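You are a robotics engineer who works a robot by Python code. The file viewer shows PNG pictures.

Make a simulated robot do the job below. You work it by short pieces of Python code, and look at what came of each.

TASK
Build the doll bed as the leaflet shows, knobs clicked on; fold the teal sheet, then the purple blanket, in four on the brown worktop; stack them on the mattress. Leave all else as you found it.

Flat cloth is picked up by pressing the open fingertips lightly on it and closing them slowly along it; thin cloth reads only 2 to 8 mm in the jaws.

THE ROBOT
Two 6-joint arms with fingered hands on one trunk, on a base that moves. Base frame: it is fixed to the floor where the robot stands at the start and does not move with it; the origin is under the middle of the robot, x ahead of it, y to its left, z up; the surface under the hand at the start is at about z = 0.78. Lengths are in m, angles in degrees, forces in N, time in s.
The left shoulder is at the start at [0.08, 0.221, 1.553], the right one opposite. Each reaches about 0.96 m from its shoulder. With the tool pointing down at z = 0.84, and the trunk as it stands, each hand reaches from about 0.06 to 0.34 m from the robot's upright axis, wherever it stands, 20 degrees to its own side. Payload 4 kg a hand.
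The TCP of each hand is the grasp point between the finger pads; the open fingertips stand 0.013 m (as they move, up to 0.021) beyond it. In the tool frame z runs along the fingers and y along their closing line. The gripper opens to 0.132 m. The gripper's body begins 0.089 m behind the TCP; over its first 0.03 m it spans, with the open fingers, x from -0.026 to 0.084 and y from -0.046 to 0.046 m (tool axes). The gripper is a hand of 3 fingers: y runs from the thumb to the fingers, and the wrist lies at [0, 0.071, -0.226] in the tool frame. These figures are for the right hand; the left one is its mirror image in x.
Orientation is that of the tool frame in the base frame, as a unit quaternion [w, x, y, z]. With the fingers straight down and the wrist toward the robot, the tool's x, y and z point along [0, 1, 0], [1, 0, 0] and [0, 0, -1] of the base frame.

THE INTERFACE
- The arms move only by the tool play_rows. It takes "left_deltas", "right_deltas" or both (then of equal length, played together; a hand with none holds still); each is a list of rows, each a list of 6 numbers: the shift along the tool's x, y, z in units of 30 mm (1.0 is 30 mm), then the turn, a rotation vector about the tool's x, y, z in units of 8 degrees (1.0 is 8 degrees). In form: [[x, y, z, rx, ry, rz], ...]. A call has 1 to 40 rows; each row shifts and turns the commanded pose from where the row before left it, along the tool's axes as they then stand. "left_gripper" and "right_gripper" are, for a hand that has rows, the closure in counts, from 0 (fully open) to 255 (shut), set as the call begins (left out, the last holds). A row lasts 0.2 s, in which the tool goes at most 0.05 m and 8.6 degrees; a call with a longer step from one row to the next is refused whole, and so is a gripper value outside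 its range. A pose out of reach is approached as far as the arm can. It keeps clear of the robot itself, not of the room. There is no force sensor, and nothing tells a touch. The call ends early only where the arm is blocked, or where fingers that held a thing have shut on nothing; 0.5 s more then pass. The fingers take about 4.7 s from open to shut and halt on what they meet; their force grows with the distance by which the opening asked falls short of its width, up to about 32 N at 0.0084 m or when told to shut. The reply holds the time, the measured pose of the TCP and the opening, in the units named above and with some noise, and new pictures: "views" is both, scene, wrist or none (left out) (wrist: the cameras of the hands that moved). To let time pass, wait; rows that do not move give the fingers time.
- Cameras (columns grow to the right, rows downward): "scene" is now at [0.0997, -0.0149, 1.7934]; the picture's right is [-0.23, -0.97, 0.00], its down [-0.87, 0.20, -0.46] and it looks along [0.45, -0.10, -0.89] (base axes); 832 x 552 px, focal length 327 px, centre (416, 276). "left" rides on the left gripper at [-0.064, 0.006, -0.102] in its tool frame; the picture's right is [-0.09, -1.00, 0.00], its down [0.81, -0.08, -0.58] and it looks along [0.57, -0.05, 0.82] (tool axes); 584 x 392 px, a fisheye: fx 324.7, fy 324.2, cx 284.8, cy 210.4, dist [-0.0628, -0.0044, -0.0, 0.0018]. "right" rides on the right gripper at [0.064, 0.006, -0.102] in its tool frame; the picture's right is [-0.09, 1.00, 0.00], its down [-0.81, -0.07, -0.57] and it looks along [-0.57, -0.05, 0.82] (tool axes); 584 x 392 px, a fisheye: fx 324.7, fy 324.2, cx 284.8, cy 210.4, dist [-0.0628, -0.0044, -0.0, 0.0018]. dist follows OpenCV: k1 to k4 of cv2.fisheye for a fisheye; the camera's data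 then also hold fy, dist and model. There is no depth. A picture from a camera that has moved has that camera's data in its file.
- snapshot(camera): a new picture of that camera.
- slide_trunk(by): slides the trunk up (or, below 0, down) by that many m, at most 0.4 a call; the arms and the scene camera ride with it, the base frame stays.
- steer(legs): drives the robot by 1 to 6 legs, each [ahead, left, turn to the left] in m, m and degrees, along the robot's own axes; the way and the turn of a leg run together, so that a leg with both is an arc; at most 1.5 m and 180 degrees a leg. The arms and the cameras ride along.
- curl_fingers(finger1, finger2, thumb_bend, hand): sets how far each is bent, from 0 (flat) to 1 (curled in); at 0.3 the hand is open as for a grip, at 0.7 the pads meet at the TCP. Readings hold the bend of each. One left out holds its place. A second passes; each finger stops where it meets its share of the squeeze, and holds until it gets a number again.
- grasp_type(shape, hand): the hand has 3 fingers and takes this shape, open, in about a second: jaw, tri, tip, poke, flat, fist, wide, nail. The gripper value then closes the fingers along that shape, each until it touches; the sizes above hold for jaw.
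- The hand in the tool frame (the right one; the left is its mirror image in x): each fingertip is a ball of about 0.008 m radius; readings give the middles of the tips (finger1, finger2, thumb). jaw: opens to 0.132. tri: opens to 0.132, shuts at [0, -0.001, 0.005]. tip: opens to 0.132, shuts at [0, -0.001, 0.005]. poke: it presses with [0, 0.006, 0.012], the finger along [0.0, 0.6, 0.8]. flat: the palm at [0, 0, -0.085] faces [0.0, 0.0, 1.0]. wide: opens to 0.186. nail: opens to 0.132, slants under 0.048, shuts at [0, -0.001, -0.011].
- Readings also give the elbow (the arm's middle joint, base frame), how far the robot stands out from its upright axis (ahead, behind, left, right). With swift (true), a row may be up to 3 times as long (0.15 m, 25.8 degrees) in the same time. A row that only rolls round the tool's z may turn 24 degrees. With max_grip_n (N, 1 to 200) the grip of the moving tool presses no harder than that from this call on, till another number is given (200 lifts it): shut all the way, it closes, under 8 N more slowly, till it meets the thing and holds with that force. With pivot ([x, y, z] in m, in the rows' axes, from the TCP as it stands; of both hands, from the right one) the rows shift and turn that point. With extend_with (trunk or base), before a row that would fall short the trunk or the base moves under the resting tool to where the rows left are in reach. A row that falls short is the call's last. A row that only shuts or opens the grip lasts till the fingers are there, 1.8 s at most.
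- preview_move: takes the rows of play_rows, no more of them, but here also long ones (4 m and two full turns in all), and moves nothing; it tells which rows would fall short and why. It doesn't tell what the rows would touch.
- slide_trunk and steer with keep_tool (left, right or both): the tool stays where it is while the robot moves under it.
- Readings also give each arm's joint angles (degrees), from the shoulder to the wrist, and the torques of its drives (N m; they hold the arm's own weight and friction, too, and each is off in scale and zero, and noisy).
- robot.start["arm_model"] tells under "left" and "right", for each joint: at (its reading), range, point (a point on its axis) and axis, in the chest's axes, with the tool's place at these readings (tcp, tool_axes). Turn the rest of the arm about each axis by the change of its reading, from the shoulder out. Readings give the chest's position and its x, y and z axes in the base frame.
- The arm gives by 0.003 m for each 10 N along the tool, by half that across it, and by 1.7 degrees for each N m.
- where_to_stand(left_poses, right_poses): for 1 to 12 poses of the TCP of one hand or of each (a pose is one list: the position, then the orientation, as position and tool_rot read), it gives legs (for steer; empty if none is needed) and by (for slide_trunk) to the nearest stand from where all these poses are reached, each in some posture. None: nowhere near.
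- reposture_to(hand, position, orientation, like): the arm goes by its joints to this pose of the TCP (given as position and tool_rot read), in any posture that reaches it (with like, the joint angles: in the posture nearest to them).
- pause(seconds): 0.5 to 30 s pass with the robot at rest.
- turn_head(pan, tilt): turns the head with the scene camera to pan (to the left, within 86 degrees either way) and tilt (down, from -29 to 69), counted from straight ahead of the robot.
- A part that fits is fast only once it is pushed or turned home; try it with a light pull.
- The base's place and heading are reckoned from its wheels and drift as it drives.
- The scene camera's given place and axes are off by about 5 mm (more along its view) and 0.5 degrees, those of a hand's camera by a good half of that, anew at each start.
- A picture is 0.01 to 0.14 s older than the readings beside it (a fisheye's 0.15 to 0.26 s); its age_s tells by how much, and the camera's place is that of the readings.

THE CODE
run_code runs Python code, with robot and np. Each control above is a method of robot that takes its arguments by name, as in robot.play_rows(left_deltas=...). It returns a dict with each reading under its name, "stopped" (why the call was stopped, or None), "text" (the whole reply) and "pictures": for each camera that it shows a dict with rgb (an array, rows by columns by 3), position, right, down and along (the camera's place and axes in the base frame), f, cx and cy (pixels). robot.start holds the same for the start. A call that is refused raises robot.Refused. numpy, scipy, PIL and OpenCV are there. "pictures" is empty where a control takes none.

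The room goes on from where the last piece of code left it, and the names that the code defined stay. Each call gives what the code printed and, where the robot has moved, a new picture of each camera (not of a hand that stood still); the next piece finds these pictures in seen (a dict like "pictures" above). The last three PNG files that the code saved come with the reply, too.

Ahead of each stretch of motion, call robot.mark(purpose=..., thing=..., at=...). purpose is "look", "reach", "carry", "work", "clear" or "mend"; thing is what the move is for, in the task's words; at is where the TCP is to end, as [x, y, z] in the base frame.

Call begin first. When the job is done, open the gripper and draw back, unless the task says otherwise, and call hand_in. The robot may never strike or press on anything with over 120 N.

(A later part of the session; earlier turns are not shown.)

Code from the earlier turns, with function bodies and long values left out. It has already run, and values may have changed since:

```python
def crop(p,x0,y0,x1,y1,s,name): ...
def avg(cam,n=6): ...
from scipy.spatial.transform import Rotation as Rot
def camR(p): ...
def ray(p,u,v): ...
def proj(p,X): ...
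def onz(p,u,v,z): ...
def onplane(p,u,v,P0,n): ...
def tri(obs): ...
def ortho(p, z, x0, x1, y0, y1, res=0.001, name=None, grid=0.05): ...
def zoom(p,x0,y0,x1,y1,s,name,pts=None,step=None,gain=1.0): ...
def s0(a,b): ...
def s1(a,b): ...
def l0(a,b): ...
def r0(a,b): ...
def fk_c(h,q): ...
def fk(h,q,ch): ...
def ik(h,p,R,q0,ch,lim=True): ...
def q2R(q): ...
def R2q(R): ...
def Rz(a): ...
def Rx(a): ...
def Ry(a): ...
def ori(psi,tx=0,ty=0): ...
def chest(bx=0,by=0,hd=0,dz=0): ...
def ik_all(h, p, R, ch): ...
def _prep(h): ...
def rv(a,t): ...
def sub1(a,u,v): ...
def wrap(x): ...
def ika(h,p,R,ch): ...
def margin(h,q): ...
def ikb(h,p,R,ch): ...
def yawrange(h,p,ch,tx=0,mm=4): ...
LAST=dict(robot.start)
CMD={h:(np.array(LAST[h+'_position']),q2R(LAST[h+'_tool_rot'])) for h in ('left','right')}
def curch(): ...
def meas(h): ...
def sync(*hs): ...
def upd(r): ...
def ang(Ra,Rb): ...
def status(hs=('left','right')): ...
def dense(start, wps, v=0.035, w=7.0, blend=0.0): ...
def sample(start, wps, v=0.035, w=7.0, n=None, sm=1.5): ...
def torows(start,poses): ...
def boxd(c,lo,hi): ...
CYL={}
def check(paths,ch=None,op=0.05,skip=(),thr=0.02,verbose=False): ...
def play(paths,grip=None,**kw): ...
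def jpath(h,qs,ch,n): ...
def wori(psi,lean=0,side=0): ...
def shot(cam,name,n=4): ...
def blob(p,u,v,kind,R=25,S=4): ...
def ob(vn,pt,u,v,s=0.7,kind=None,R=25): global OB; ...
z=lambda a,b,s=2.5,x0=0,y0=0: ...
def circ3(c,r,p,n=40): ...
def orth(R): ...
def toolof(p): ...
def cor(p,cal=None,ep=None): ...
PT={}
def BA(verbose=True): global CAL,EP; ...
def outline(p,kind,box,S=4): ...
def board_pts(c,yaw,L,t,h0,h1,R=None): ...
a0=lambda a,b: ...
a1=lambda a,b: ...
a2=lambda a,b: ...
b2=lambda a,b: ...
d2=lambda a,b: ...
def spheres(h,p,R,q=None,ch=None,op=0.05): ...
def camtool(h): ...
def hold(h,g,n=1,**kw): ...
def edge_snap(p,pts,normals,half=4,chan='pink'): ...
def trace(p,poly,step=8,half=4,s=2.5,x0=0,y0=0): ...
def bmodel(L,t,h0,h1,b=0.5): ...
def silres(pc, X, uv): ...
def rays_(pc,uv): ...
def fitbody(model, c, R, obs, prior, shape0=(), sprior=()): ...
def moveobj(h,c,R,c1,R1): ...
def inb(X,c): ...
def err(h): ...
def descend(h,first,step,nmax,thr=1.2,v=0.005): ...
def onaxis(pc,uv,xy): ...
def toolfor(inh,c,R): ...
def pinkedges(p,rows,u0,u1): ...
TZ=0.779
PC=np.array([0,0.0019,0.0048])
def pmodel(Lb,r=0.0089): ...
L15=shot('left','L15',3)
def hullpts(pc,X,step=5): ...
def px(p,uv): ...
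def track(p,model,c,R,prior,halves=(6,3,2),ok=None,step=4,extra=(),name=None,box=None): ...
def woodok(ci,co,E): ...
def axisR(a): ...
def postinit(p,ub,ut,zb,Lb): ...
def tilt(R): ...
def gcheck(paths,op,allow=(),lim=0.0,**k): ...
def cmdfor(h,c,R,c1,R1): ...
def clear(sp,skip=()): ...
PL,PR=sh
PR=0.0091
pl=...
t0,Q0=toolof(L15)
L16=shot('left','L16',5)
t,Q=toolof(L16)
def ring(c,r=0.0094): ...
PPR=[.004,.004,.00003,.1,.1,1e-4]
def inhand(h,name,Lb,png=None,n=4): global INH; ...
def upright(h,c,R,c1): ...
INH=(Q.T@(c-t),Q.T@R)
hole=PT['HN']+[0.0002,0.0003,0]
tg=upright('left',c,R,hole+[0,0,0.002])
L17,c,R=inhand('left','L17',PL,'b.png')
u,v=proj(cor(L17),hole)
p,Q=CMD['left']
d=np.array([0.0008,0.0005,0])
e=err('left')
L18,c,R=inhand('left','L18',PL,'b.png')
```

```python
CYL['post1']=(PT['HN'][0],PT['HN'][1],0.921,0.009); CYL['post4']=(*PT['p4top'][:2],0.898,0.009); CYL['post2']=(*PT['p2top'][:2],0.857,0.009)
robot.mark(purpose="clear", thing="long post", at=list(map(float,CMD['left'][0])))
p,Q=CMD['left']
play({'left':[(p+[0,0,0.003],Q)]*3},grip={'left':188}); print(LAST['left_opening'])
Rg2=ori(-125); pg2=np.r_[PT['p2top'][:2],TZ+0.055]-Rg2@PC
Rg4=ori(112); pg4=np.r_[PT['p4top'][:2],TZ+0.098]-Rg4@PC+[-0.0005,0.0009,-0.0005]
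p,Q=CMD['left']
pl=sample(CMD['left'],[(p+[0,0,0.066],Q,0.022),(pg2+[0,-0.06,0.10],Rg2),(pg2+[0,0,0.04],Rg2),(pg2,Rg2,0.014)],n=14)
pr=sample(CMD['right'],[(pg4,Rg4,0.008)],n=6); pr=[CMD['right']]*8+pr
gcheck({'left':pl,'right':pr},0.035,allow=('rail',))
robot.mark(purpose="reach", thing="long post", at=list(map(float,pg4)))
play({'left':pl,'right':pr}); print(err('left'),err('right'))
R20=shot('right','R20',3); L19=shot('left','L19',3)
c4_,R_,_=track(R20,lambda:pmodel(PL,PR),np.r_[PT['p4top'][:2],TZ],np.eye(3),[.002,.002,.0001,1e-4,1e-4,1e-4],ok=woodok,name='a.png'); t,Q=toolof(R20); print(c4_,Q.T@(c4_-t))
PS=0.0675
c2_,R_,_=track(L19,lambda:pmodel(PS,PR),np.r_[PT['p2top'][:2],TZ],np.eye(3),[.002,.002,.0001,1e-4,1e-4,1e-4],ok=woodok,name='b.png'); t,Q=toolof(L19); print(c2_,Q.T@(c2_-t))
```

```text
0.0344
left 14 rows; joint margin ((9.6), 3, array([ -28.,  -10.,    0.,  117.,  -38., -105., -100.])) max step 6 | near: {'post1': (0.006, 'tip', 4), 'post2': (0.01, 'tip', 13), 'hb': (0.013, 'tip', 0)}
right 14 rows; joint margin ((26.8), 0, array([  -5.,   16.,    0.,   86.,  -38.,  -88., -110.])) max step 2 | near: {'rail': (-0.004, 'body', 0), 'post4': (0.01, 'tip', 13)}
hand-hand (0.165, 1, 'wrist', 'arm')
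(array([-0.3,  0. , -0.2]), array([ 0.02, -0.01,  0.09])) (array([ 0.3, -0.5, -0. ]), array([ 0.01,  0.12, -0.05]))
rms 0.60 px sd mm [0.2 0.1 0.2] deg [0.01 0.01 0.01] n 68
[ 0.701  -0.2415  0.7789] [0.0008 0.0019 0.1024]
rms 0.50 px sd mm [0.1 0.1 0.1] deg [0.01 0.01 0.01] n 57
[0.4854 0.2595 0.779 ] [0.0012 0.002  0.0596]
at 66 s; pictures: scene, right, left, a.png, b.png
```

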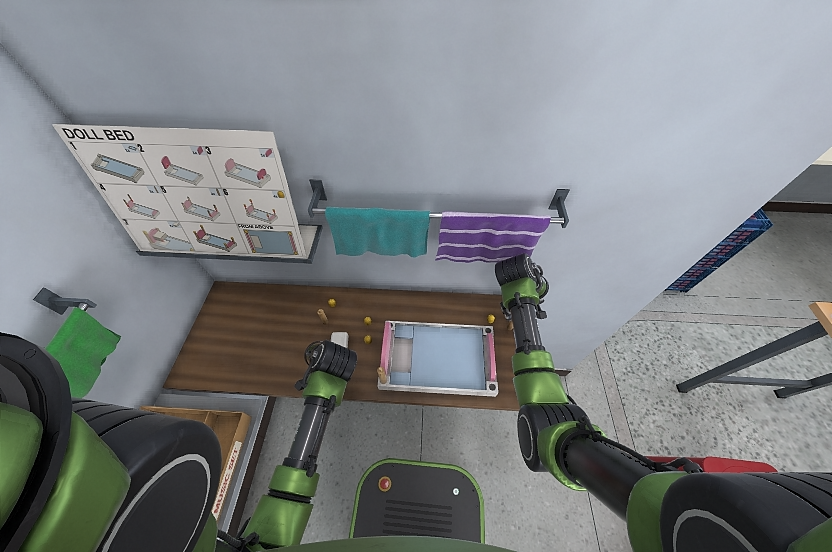

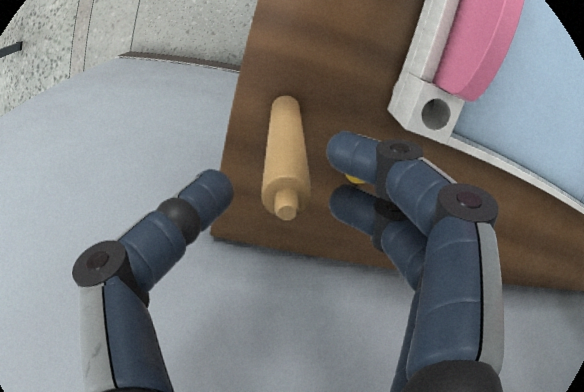

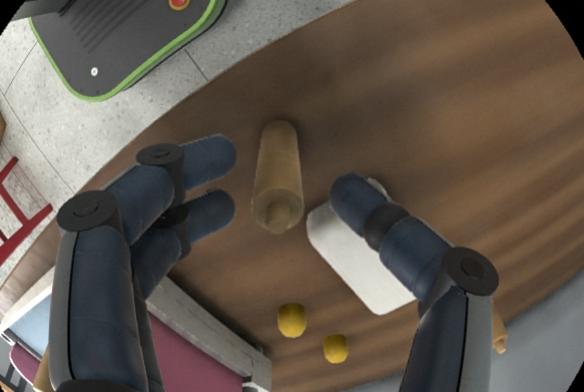

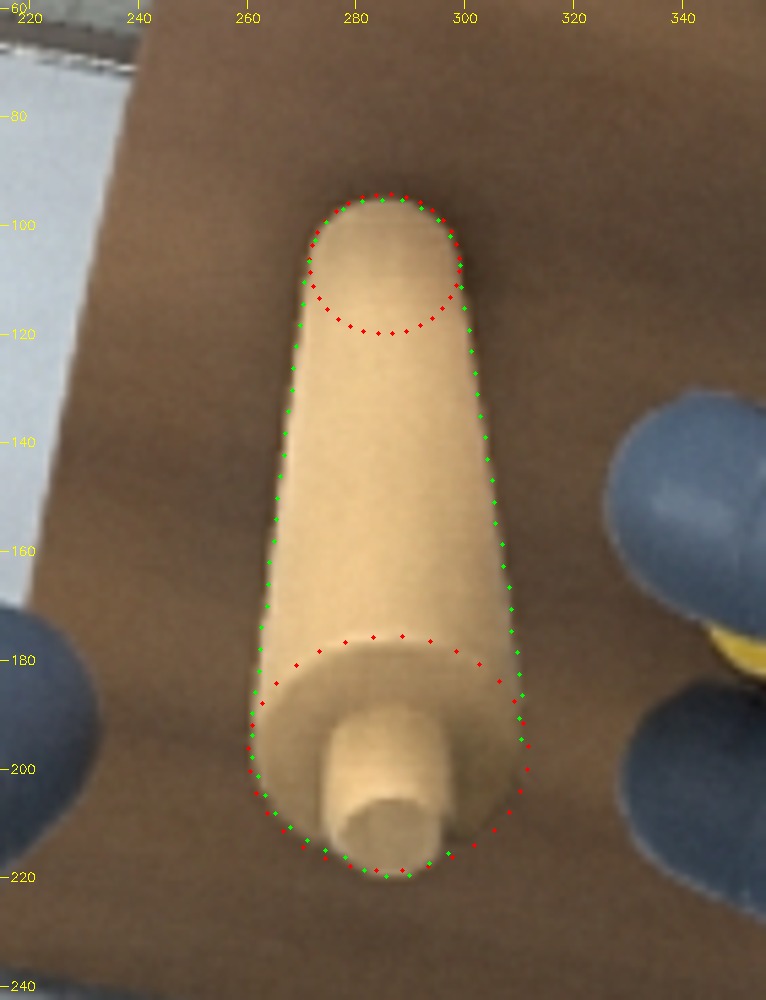

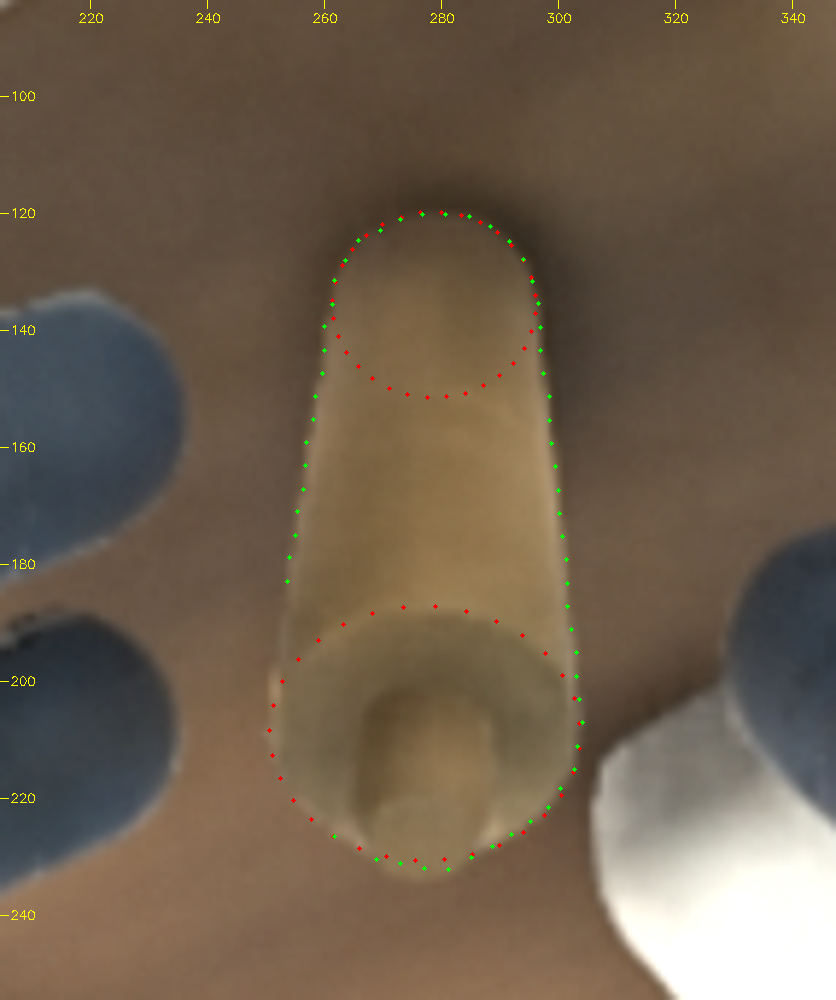

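```python
def gripost(h,name,c0_,Lb,png='a.png'):
    global INH
    hold(h,238,2); print(LAST[h+'_opening'],LAST[h+'_fingertips'])
    p=shot(h,name,4); t,Q=toolof(p); pc=cor(p); best=None
    g=t+Q@PC
    for a in(-9,-6,-3,0,3,6):   # find the lean about the tool's x by edge contrast
        R=Rot.from_rotvec(Q[:,0]*np.radians(a)).as_matrix(); gh=g[2]-c0_[2]; c=np.r_[c0_[:2],g[2]]-R@[0,0,gh]
        P_,N=hullpts(pc,pmodel(Lb,PR)@R.T+c,3); s=(px(p,P_-2.5*N)-px(p,P_+2.5*N))[:,0].sum()
        if best is None or s>best[0]: best=(s,c,R,a)
    _,c,R,a=best; c[2]=c0_[2]+abs(np.sin(np.radians(a)))*0.007
    c,R,_=track(p,lambda:pmodel(Lb,PR),c,R,PPR,ok=woodok,name=png,halves=(7,4,2,2)); print('lean',a,c,tilt(R))
    INH=(Q.T@(c-t),Q.T@R); return c,R
def yawed(h,c,R,c1,dpsi):
    D=Rz(dpsi)@axisR(R[:,2]).T; p,Q=CMD[h]; return c1+D@(p-c),D@Q
c,R=gripost('right','R21',c4_,PL)
tg=yawed('right',c,R,PT['HF']+[0,0,0.004],30); p,Q=CMD['right']
pr=sample(CMD['right'],[(p+[0,0,0.012],Q,0.012),(p+[-0.012,0.01,0.045],Q,0.022),([0.678,-0.17,p[2]+0.064],Q),(tg[0]+[0.008,-0.04,0.012],tg[1]),(tg[0]+[0,0,0.008],tg[1],0.02),(tg[0],tg[1],0.008)])
gcheck({'right':pr+[(tg[0]-[0,0,0.028],tg[1])]},0.009,allow=('post4','rail'))
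print([np.round(a+b@INH[0],3) for a,b in pr])
```

```text
0.0124 [[0.0124, 0.0118, 0.0059], [-0.012, 0.0106, 0.004], [-0.0006, -0.0122, 0.0024]]
rms 0.58 px sd mm [0.2 0.2 0. ] deg [0.15 0.16 0.01] n 46
lean 6 [ 0.7055 -0.2484  0.7794] [-1.92  4.93]
right 18 rows; joint margin ((18.5), 5, array([ -16.,   15.,    0.,   90.,  -39.,  -97., -106.])) max step 5 | near: {'rail': (0.002, 'wrist', 0), 'post4': (-0.006, 'tip', 1), 'hb': (0.007, 'tip', 17)}
hand-hand (0.062, 17, 'wrist', 'arm')
[array([ 0.706, -0.248,  0.783]), array([ 0.703, -0.246,  0.796]), array([ 0.697, -0.24 ,  0.814]), array([ 0.69 , -0.221,  0.829]), array([ 0.684, -0.19 ,  0.838]), array([ 0.68 , -0.157,  0.843]), array([ 0.677, -0.122,  0.843]), array([ 0.675, -0.087,  0.842]), array([ 0.672, -0.052,  0.842]), array([ 0.67 , -0.017,  0.842]), array([0.667, 0.017, 0.842]), array([0.664, 0.052, 0.841]), array([0.661, 0.084, 0.841]), array([0.658, 0.107, 0.839]), array([0.654, 0.124, 0.837]), array([0.653, 0.13 , 0.832]), array([0.653, 0.13 , 0.829])]
at 67 s; pictures: scene, right, a.png
```

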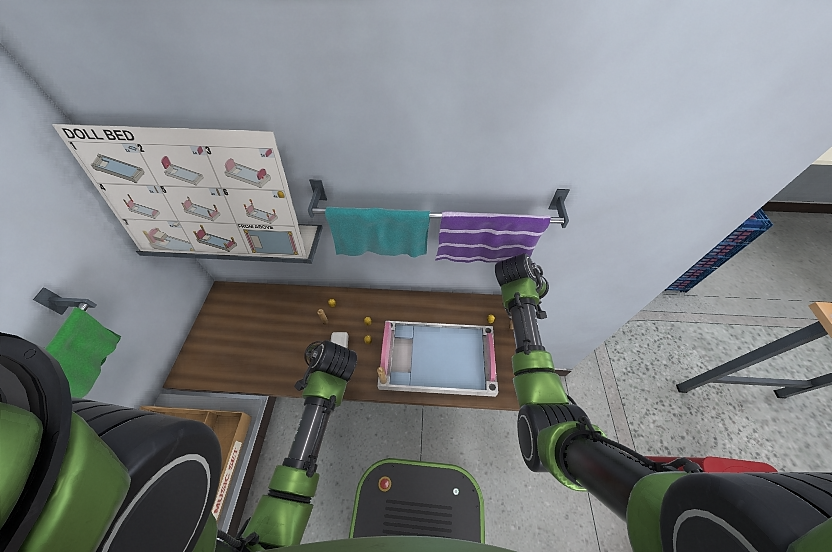

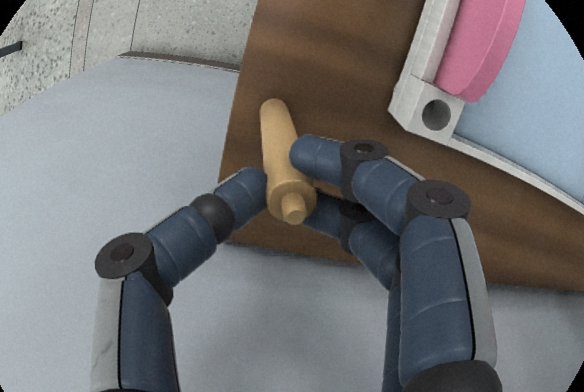

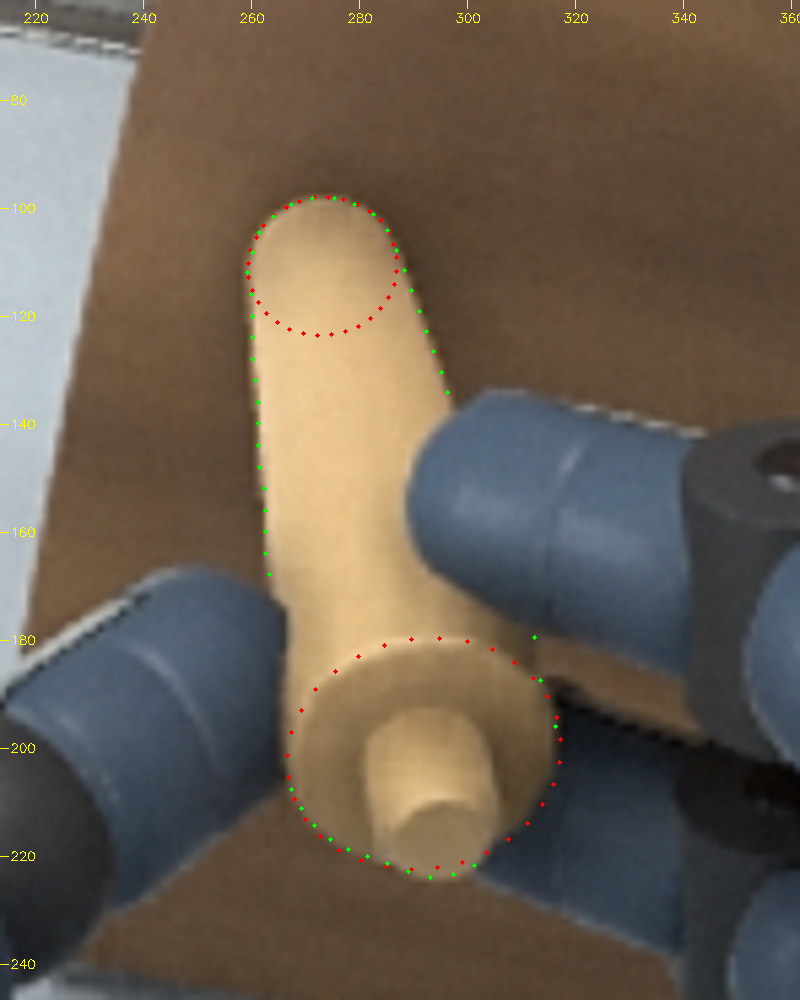

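```python
robot.mark(purpose="carry", thing="long post", at=list(map(float,tg[0])))
play({'right':pr}); print(err('right'),LAST['right_opening'])
R22,c,R=inhand('right','R22',PL,'b.png',5); print(inb(c,PT['HF']),tilt(R))
def holeview(p,hole,name='c.png'):
    u,v=proj(cor(p),hole); zoom(p,int(u-40),int(v-40),int(u+40),int(v+40),12,name,proj(cor(p),ring(hole,0.0096)),gain=1.2)
holeview(R22,PT['HF'])
```

```text
(array([-0.1,  0.9,  0.5]), array([ 0.04,  0.  , -0.12])) 0.0113
rms 0.67 px sd mm [0.3 0.2 0. ] deg [0.13 0.19 0.01] n 48
 drift mm (tool axes) [0.5 5.  0.5]
[-4.5  4.2  4.4] [ 2.7  -1.97]
at 71 s; pictures: scene, right, b.png, c.png
```

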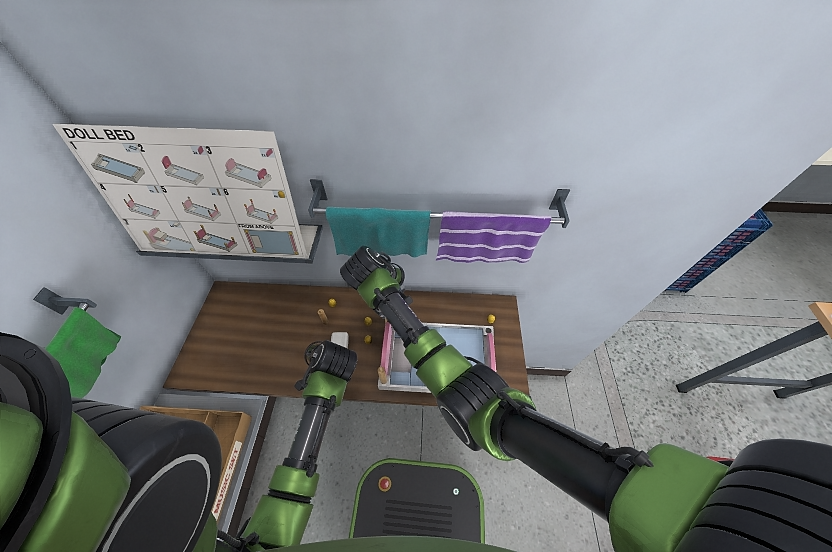

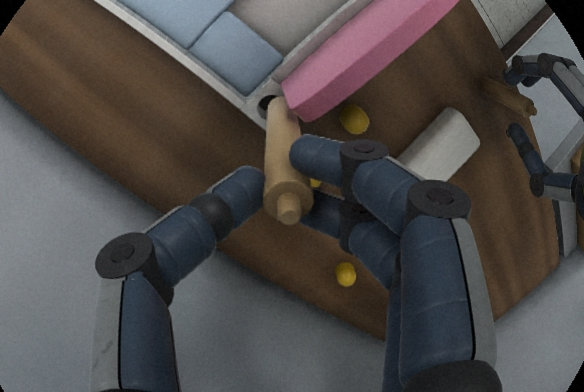

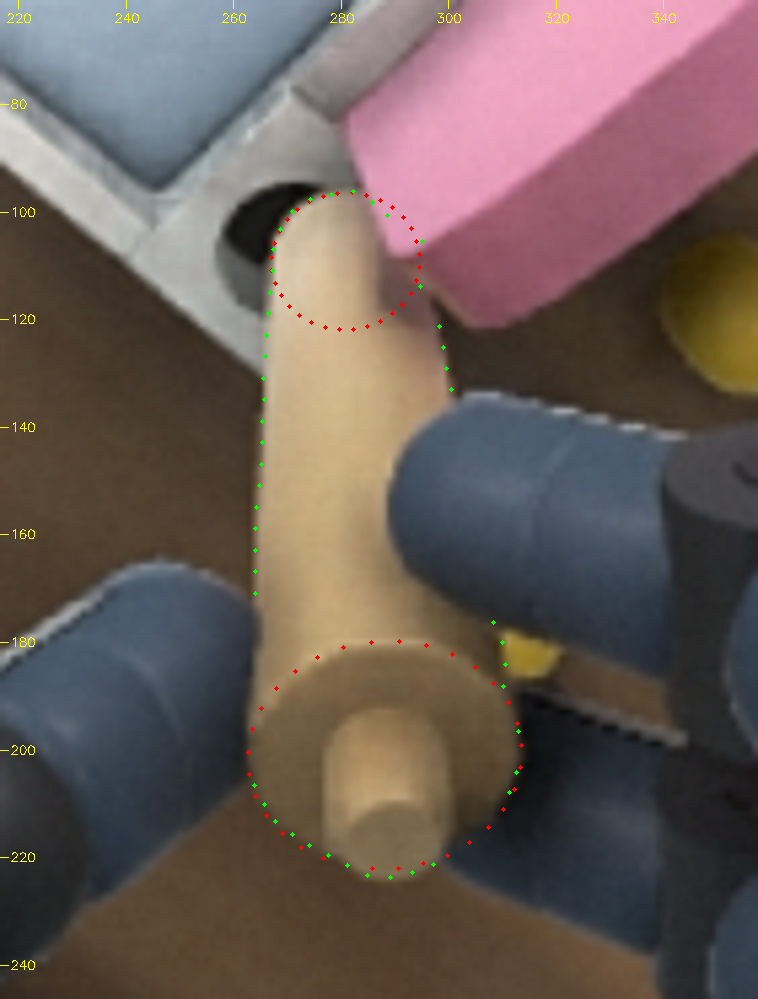

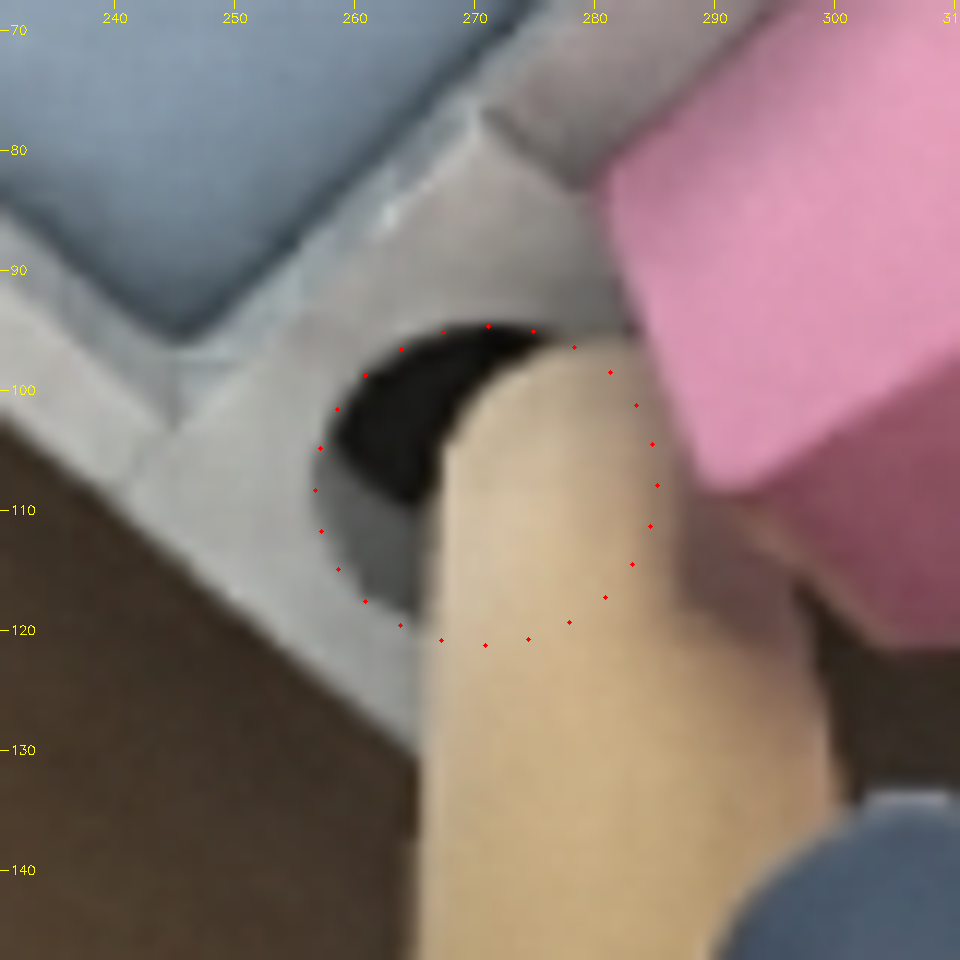

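```python
hole=PT['HF']+0
tg=upright('right',c,R,hole+[0,0,0.002])
play({'right':sample(CMD['right'],[tg],v=0.003,w=2,sm=0.5)}); print(err('right'))
R23,c,R=inhand('right','R23',PL,'b.png',5); print(inb(c,hole),tilt(R)); holeview(R23,hole)
```

```text
(array([-0. ,  0.6,  0.5]), array([ 0.03, -0.1 , -0.11]))
rms 0.56 px sd mm [0.2 0.2 0. ] deg [0.12 0.16 0.01] n 49
 drift mm (tool axes) [0.4 0.1 0. ]
[-0.1 -0.6  2. ] [0.07 0.13]
at 72 s; pictures: scene, right, b.png, c.png
```

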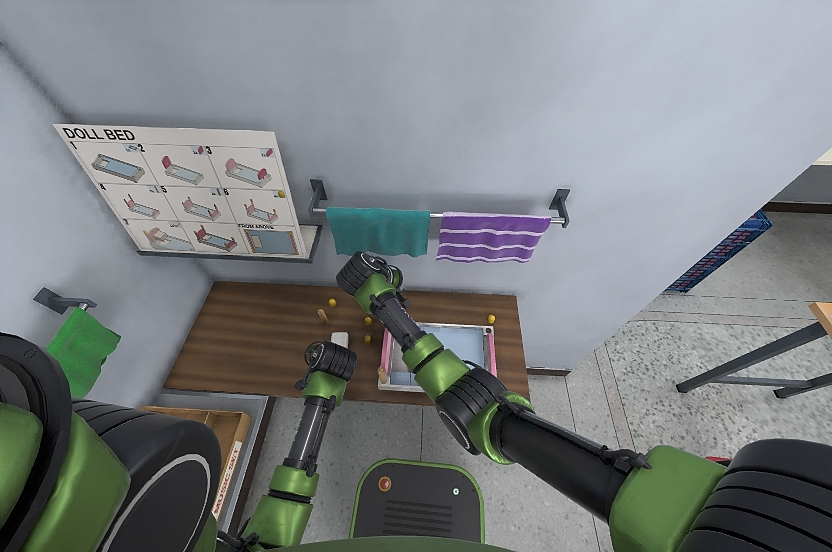

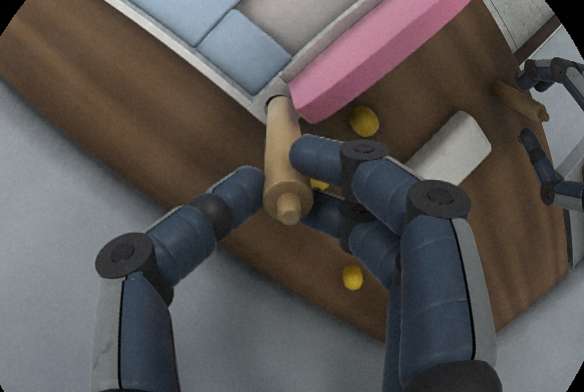

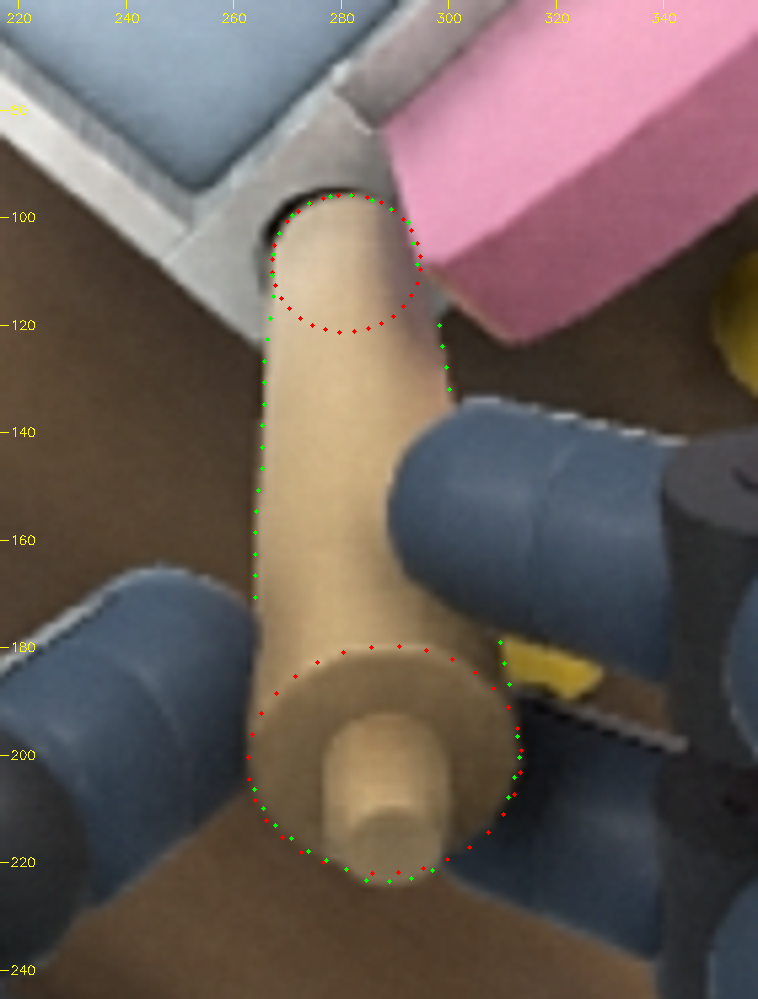

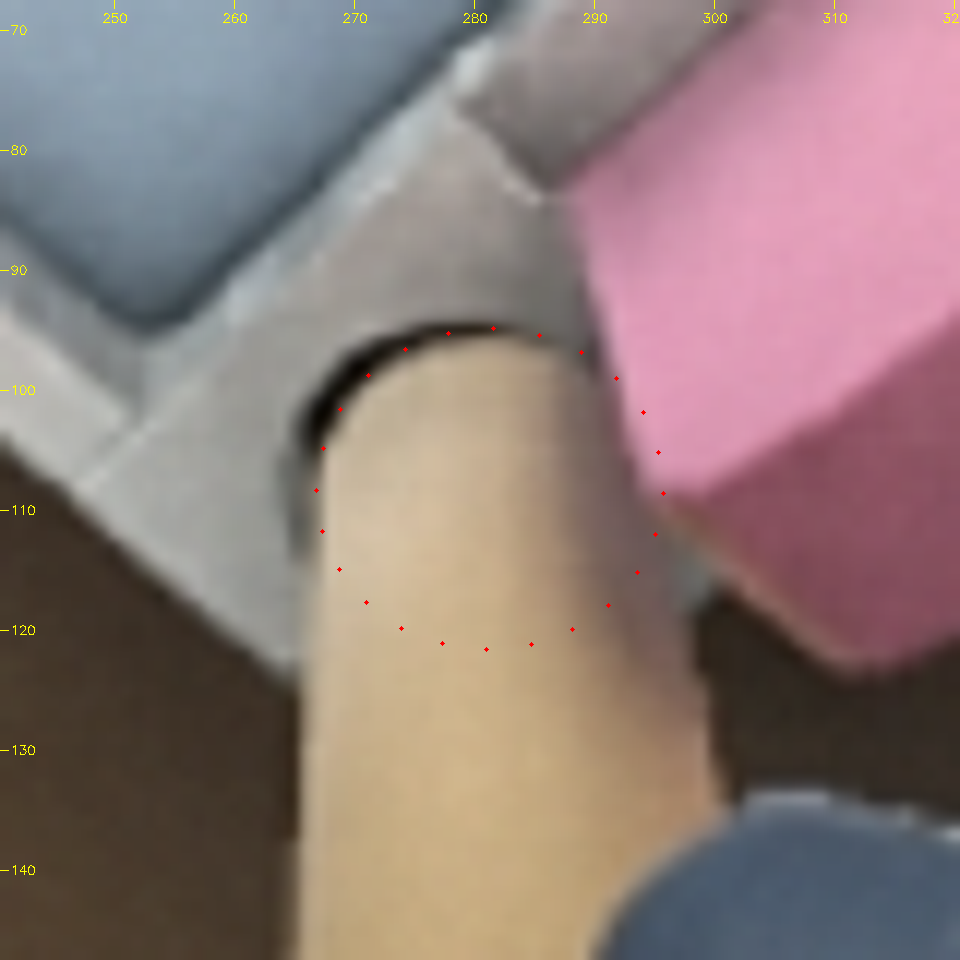

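```python
print(R23['age_s'],LAST['time'])
upd(robot.pause(seconds=0.5)); print(err('right'),LAST['time'])
R24,c,R=inhand('right','R24',PL,None,5); print(inb(c,hole),tilt(R)); holeview(R24,hole)
```

```text
0.189 71.9
(array([0. , 0.5, 0.3]), array([ 0.05, -0.12, -0.13])) 72.4
rms 0.55 px sd mm [0.2 0.1 0. ] deg [0.11 0.16 0.01] n 50
 drift mm (tool axes) [-0.1  0.1  0. ]
[ 0.  -0.6  1.8] [ 0.06 -0.  ]
at 72 s; pictures: scene, c.png
```

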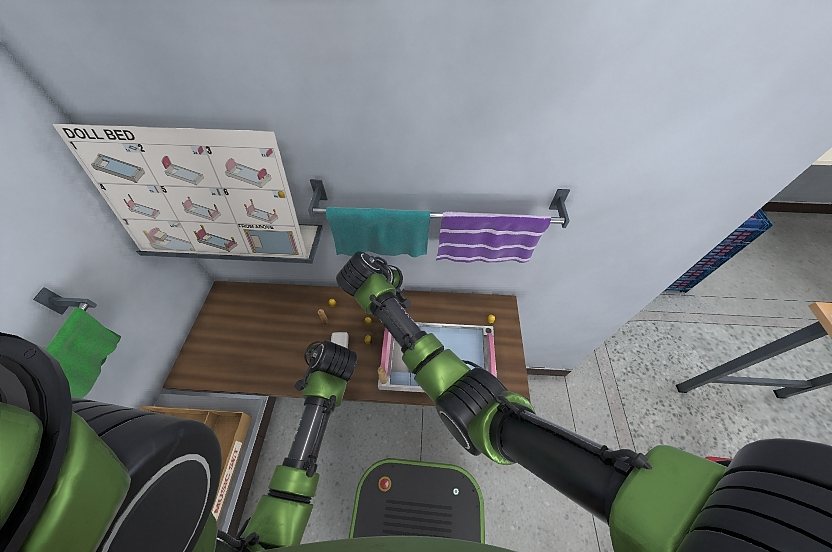

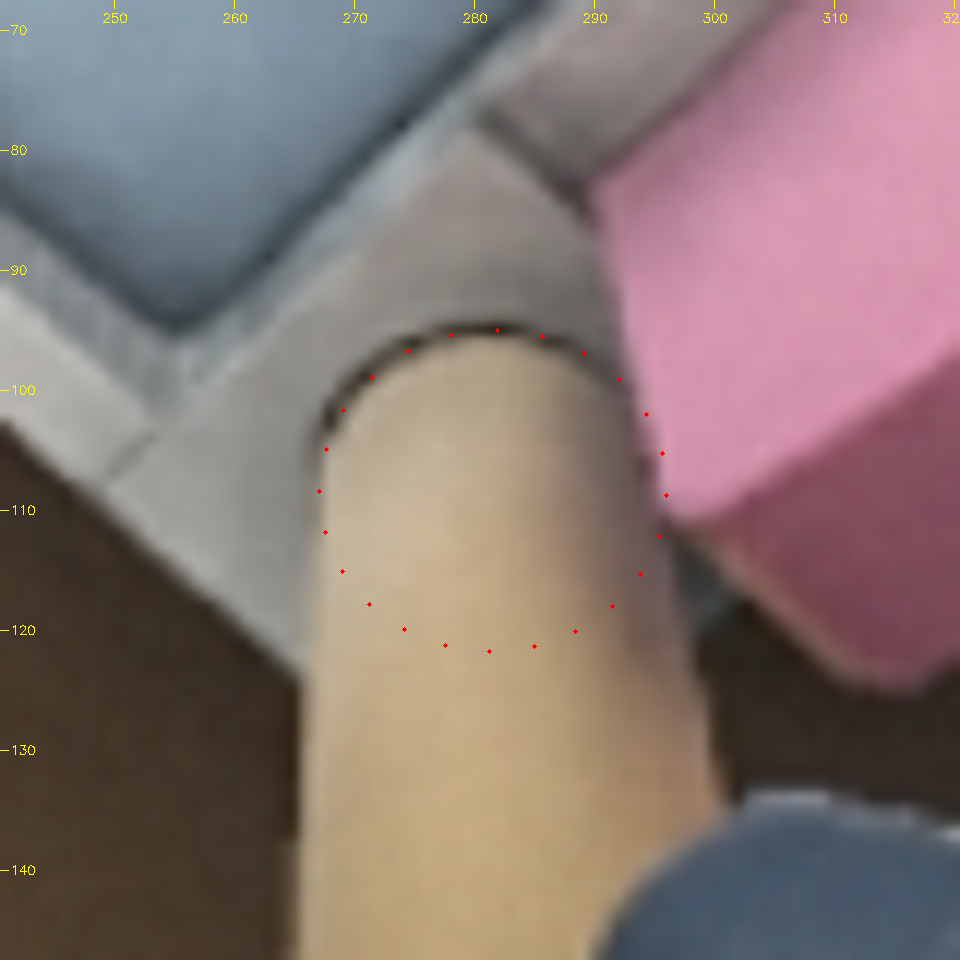

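```python
def insert(h,d,h0,depth=0.0245):
    p,Q=CMD[h]; d=np.array(d); e0=err(h)[0][2]
    play({h:[(p+d,Q),(p+d-[0,0,h0*0.8],Q),(p+d-[0,0,h0+0.0015],Q),(p+d-[0,0,h0+0.004],Q)]}); e=err(h); print(e)
    if e[0][2]-e0<1.0:
        p,Q=CMD[h]; play({h:sample(CMD[h],[(p-[0,0,depth-0.004],Q,0.006)],sm=1)}); print(err(h),LAST[h+'_opening']); return True
    return False
robot.mark(purpose="carry", thing="long post", at=list(map(float,CMD['right'][0]-[0,0,0.028])))
print(insert('right',[0.0002,0.0004,0],0.0018,0.0262))
R25,c,R=inhand('right','R25',PL,'b.png',3); print(inb(c,hole),tilt(R))
```

```text
(array([-0.1,  0.8,  0.5]), array([ 0.06, -0.12, -0.16]))
(array([0.3, 0.3, 1.7]), array([ 0.05, -0.15, -0.15])) 0.0113
True
rms 0.73 px sd mm [0.2 0.2 0. ] deg [0.13 0.16 0.01] n 45
 drift mm (tool axes) [-6.  -1.1  0. ]
[  5.2   3.6 -24.8] [-2.4  -2.12]
at 75 s; pictures: scene, right, b.png
```

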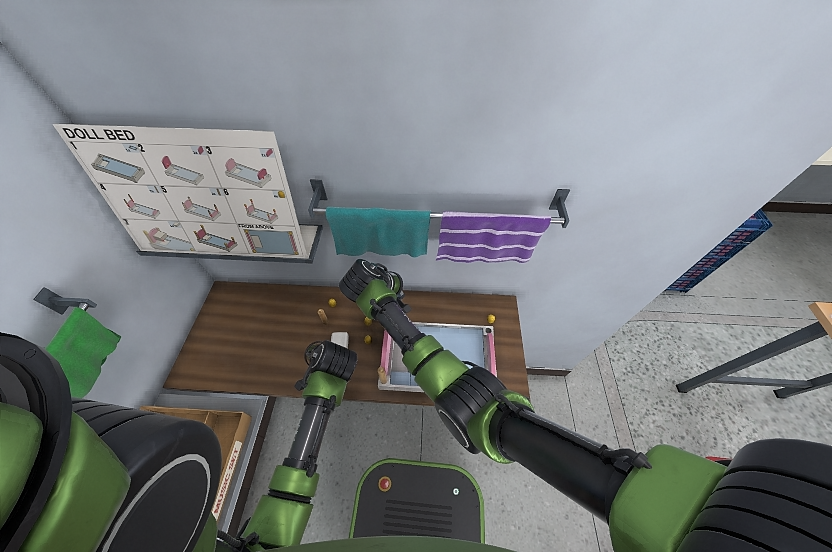

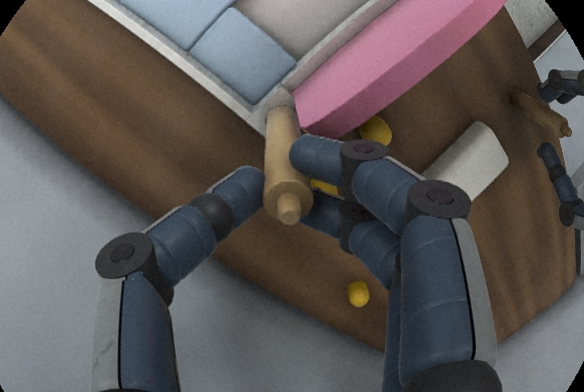

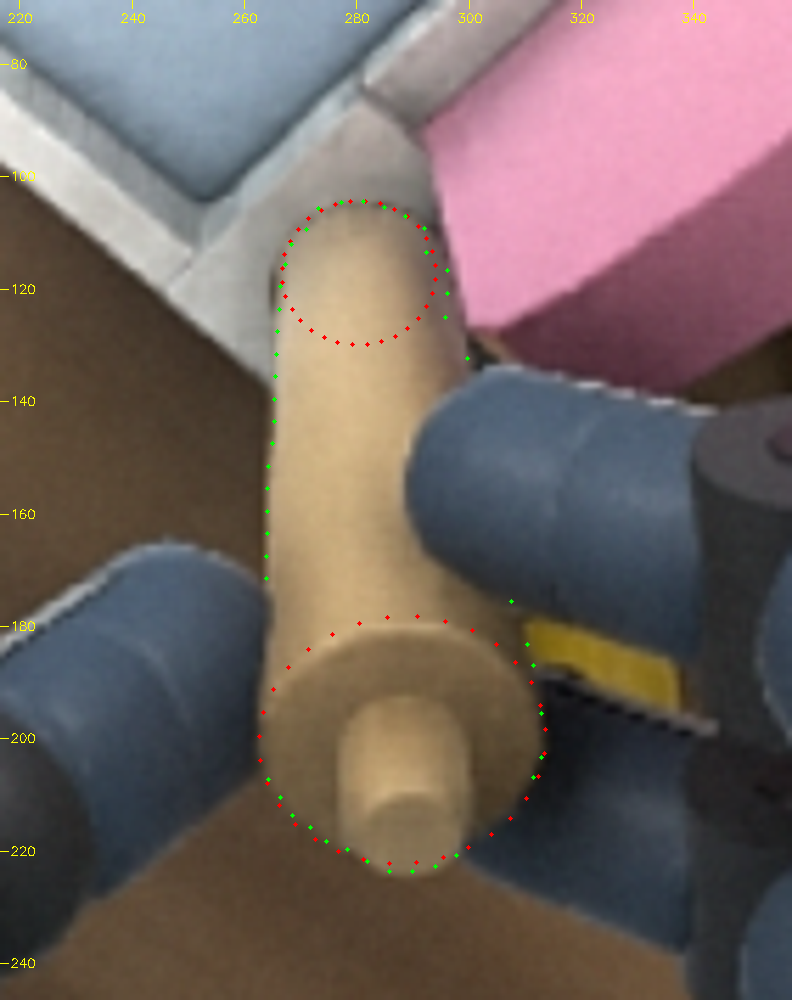

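```python
CYL['post4']=(PT['HF'][0],PT['HF'][1],0.921,0.009)
robot.mark(purpose="clear", thing="long post", at=[0.64,-0.42,0.93])
p,Q=CMD['right']
play({'right':[(p+[0,0,0.0015],Q)]*3},grip={'right':196}); print(LAST['right_opening'])
p,Q=CMD['right']
pr=sample(CMD['right'],[(p+[0,0,0.04],Q,0.02),(p+[-0.01,-0.07,0.055],Q),([0.66,-0.30,0.95],ori(150),0.045),([0.67,-0.40,0.91],ori(150))],v=0.04)
gcheck({'right':pr},0.03)
# would the left arm have room at the foot holes?
sav=CMD['right']; CMD['right']=pr[-1]
check({'left':[(PT['FN']+[0,0,0.07],ori(-125)),(PT['FN']+[0,0,0.035],ori(-125)),(PT['FF']+[0,0,0.07],ori(-152)),(PT['FF']+[0,0,0.04],ori(-152))]},op=0.01); CMD['right']=sav
play({'right':pr},grip={'right':180}); print(err('right'))
robot.mark(purpose="reach", thing="short post", at=list(map(float,CMD['left'][0])))
c,R=gripost('left','L20',c2_,PS)
```

```text
0.0315
right 16 rows; joint margin ((4.0), 15, array([  19.,    9.,    0.,   92.,   -8.,  -62., -168.])) max step 8 | near: {'rail': (0.018, 'body', 1), 'post4': (0.007, 'tip', 1), 'hb': (0.01, 'tip', 0)}
hand-hand (0.053, 0, 'wrist', 'arm')
left 4 rows; joint margin (np.float64(6.9), 0, array([ -60.,   22.,    0.,   71.,  -38., -108.,  -72.])) max step 31 | near: {'fb': (0.004, 'tip', 3)}
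hand-hand (-0.026, 0, 'wrist', 'arm')
(array([ 0.5, -0.5,  0.1]), array([ 0.17,  0.08, -0.28]))
0.0134 [[-0.0125, 0.0117, 0.004], [0.0119, 0.0114, 0.0035], [0.0002, -0.0119, 0.0024]]
rms 0.72 px sd mm [0.1 0.1 0. ] deg [0.21 0.24 0.01] n 48
lean 3 [0.4878 0.2625 0.7795] [-1.38 -6.32]
at 82 s; pictures: scene, right, left, a.png
```

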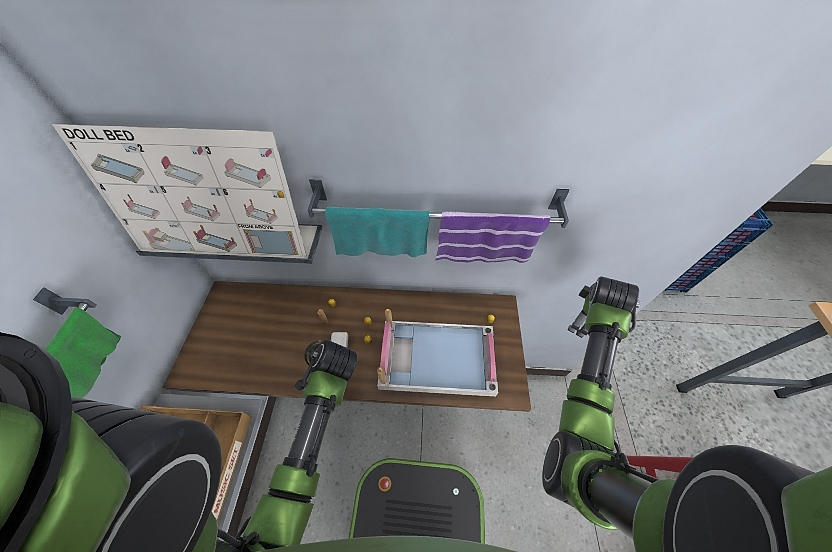

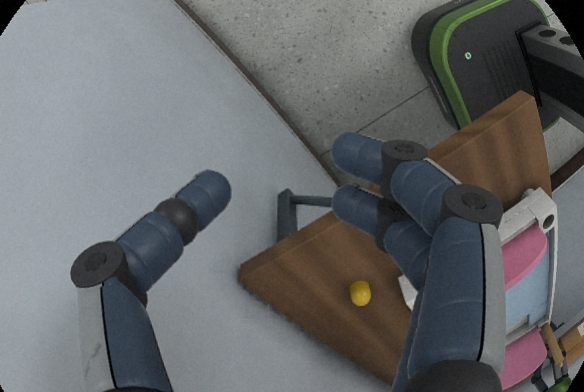

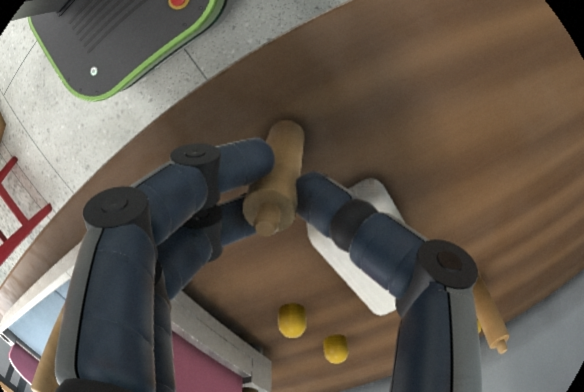

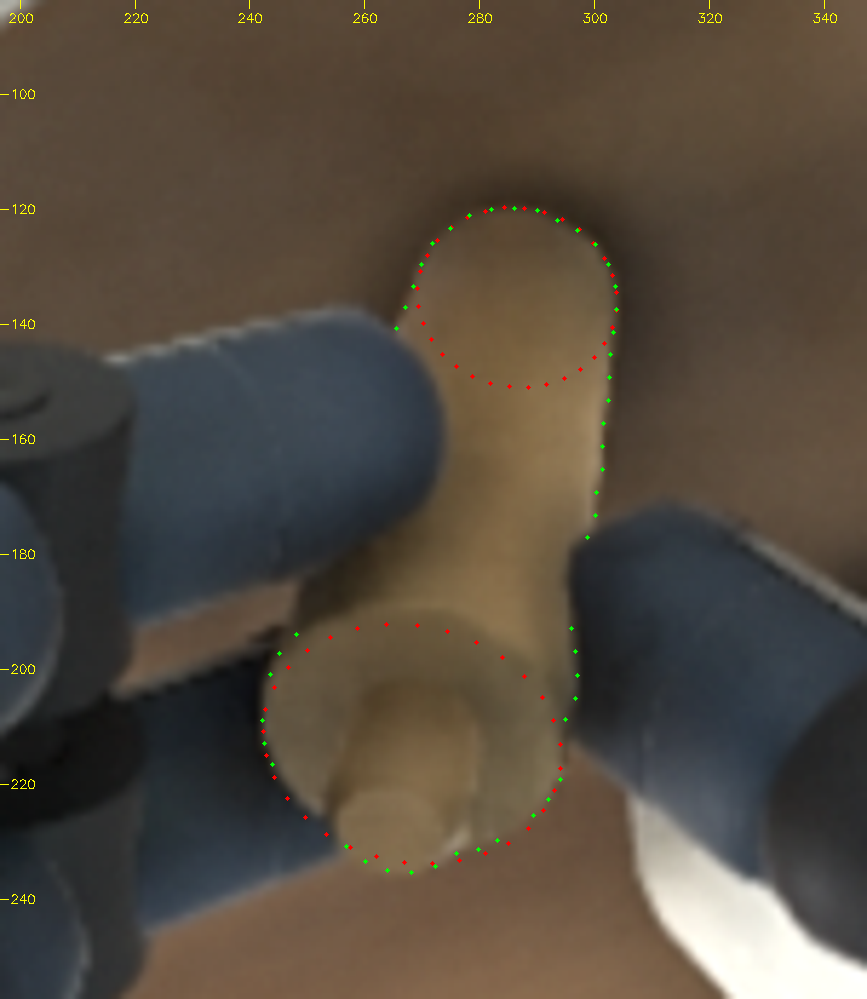

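```python
def settle(path,n=1): return list(path)+[path[-1]]*n
def relaxed(h,c,R,keep=0.6):
    # the post swings part of the way back once it is off the table
    t,Q=CMD[h]; g=t+Q@PC; D=Rot.from_rotvec(-(1-keep)*Rot.from_matrix(axisR(R[:,2])).as_rotvec()).as_matrix(); return g+D@(c-g),D@R
cr,Rr=relaxed('left',c,R)
tg=yawed('left',cr,Rr,PT['FN']+[0,0,0.0035],-42); p,Q=CMD['left']
pl=sample(CMD['left'],[(p+[0,0,0.012],Q,0.012),(p+[-0.02,-0.02,0.07],Rz(-8)@Q,0.028),([0.44,0.13,0.945],Rz(-25)@Q),([0.465,-0.06,0.925],tg[1]),(tg[0]+[0,0,0.015],tg[1],0.03),(tg[0],tg[1],0.008)],v=0.04)
gcheck({'left':pl+[(tg[0]-[0,0,0.027],tg[1])]},0.009,allow=('post2','fb'))
print([np.round(a+b@INH[0],3) for a,b in pl])
robot.mark(purpose="carry", thing="short post", at=list(map(float,tg[0])))
play({'left':settle(pl)}); print(err('left'),LAST['left_opening'])
L21,c,R=inhand('left','L21',PS,'b.png',5); hole=PT['FN']+0; print(inb(c,hole),tilt(R)); holeview(L21,hole)
```

```text
left 20 rows; joint margin ((18.1), 6, array([ -32.,  -24.,    0.,  129.,  -35.,  -85., -120.])) max step 9 | near: {'post2': (-0.006, 'tip', 1), 'fb': (0.0, 'tip', 19)}
hand-hand (0.027, 17, 'wrist', 'arm')
[array([0.488, 0.263, 0.783]), array([0.485, 0.26 , 0.798]), array([0.478, 0.253, 0.82 ]), array([0.469, 0.241, 0.843]), array([0.461, 0.214, 0.859]), array([0.453, 0.178, 0.87 ]), array([0.446, 0.142, 0.88 ]), array([0.445, 0.104, 0.883]), array([0.449, 0.066, 0.879]), array([0.454, 0.027, 0.875]), array([ 0.458, -0.011,  0.871]), array([ 0.463, -0.049,  0.867]), array([ 0.47 , -0.08 ,  0.862]), array([ 0.479, -0.107,  0.856]), array([ 0.488, -0.134,  0.85 ]), array([ 0.496, -0.158,  0.845]), array([ 0.499, -0.168,  0.838]), array([ 0.5  , -0.169,  0.831]), array([ 0.5  , -0.169,  0.828])]
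(array([-0.3, -0.6, -1. ]), array([ 0.18,  0.09, -0.01])) 0.0132
rms 0.75 px sd mm [0.2 0.2 0. ] deg [0.28 0.26 0.01] n 44
 drift mm (tool axes) [-0.2  0.6  0.1]
[1.2 1.6 2. ] [-1.14 -0.71]
at 87 s; pictures: scene, left, b.png, c.png
```

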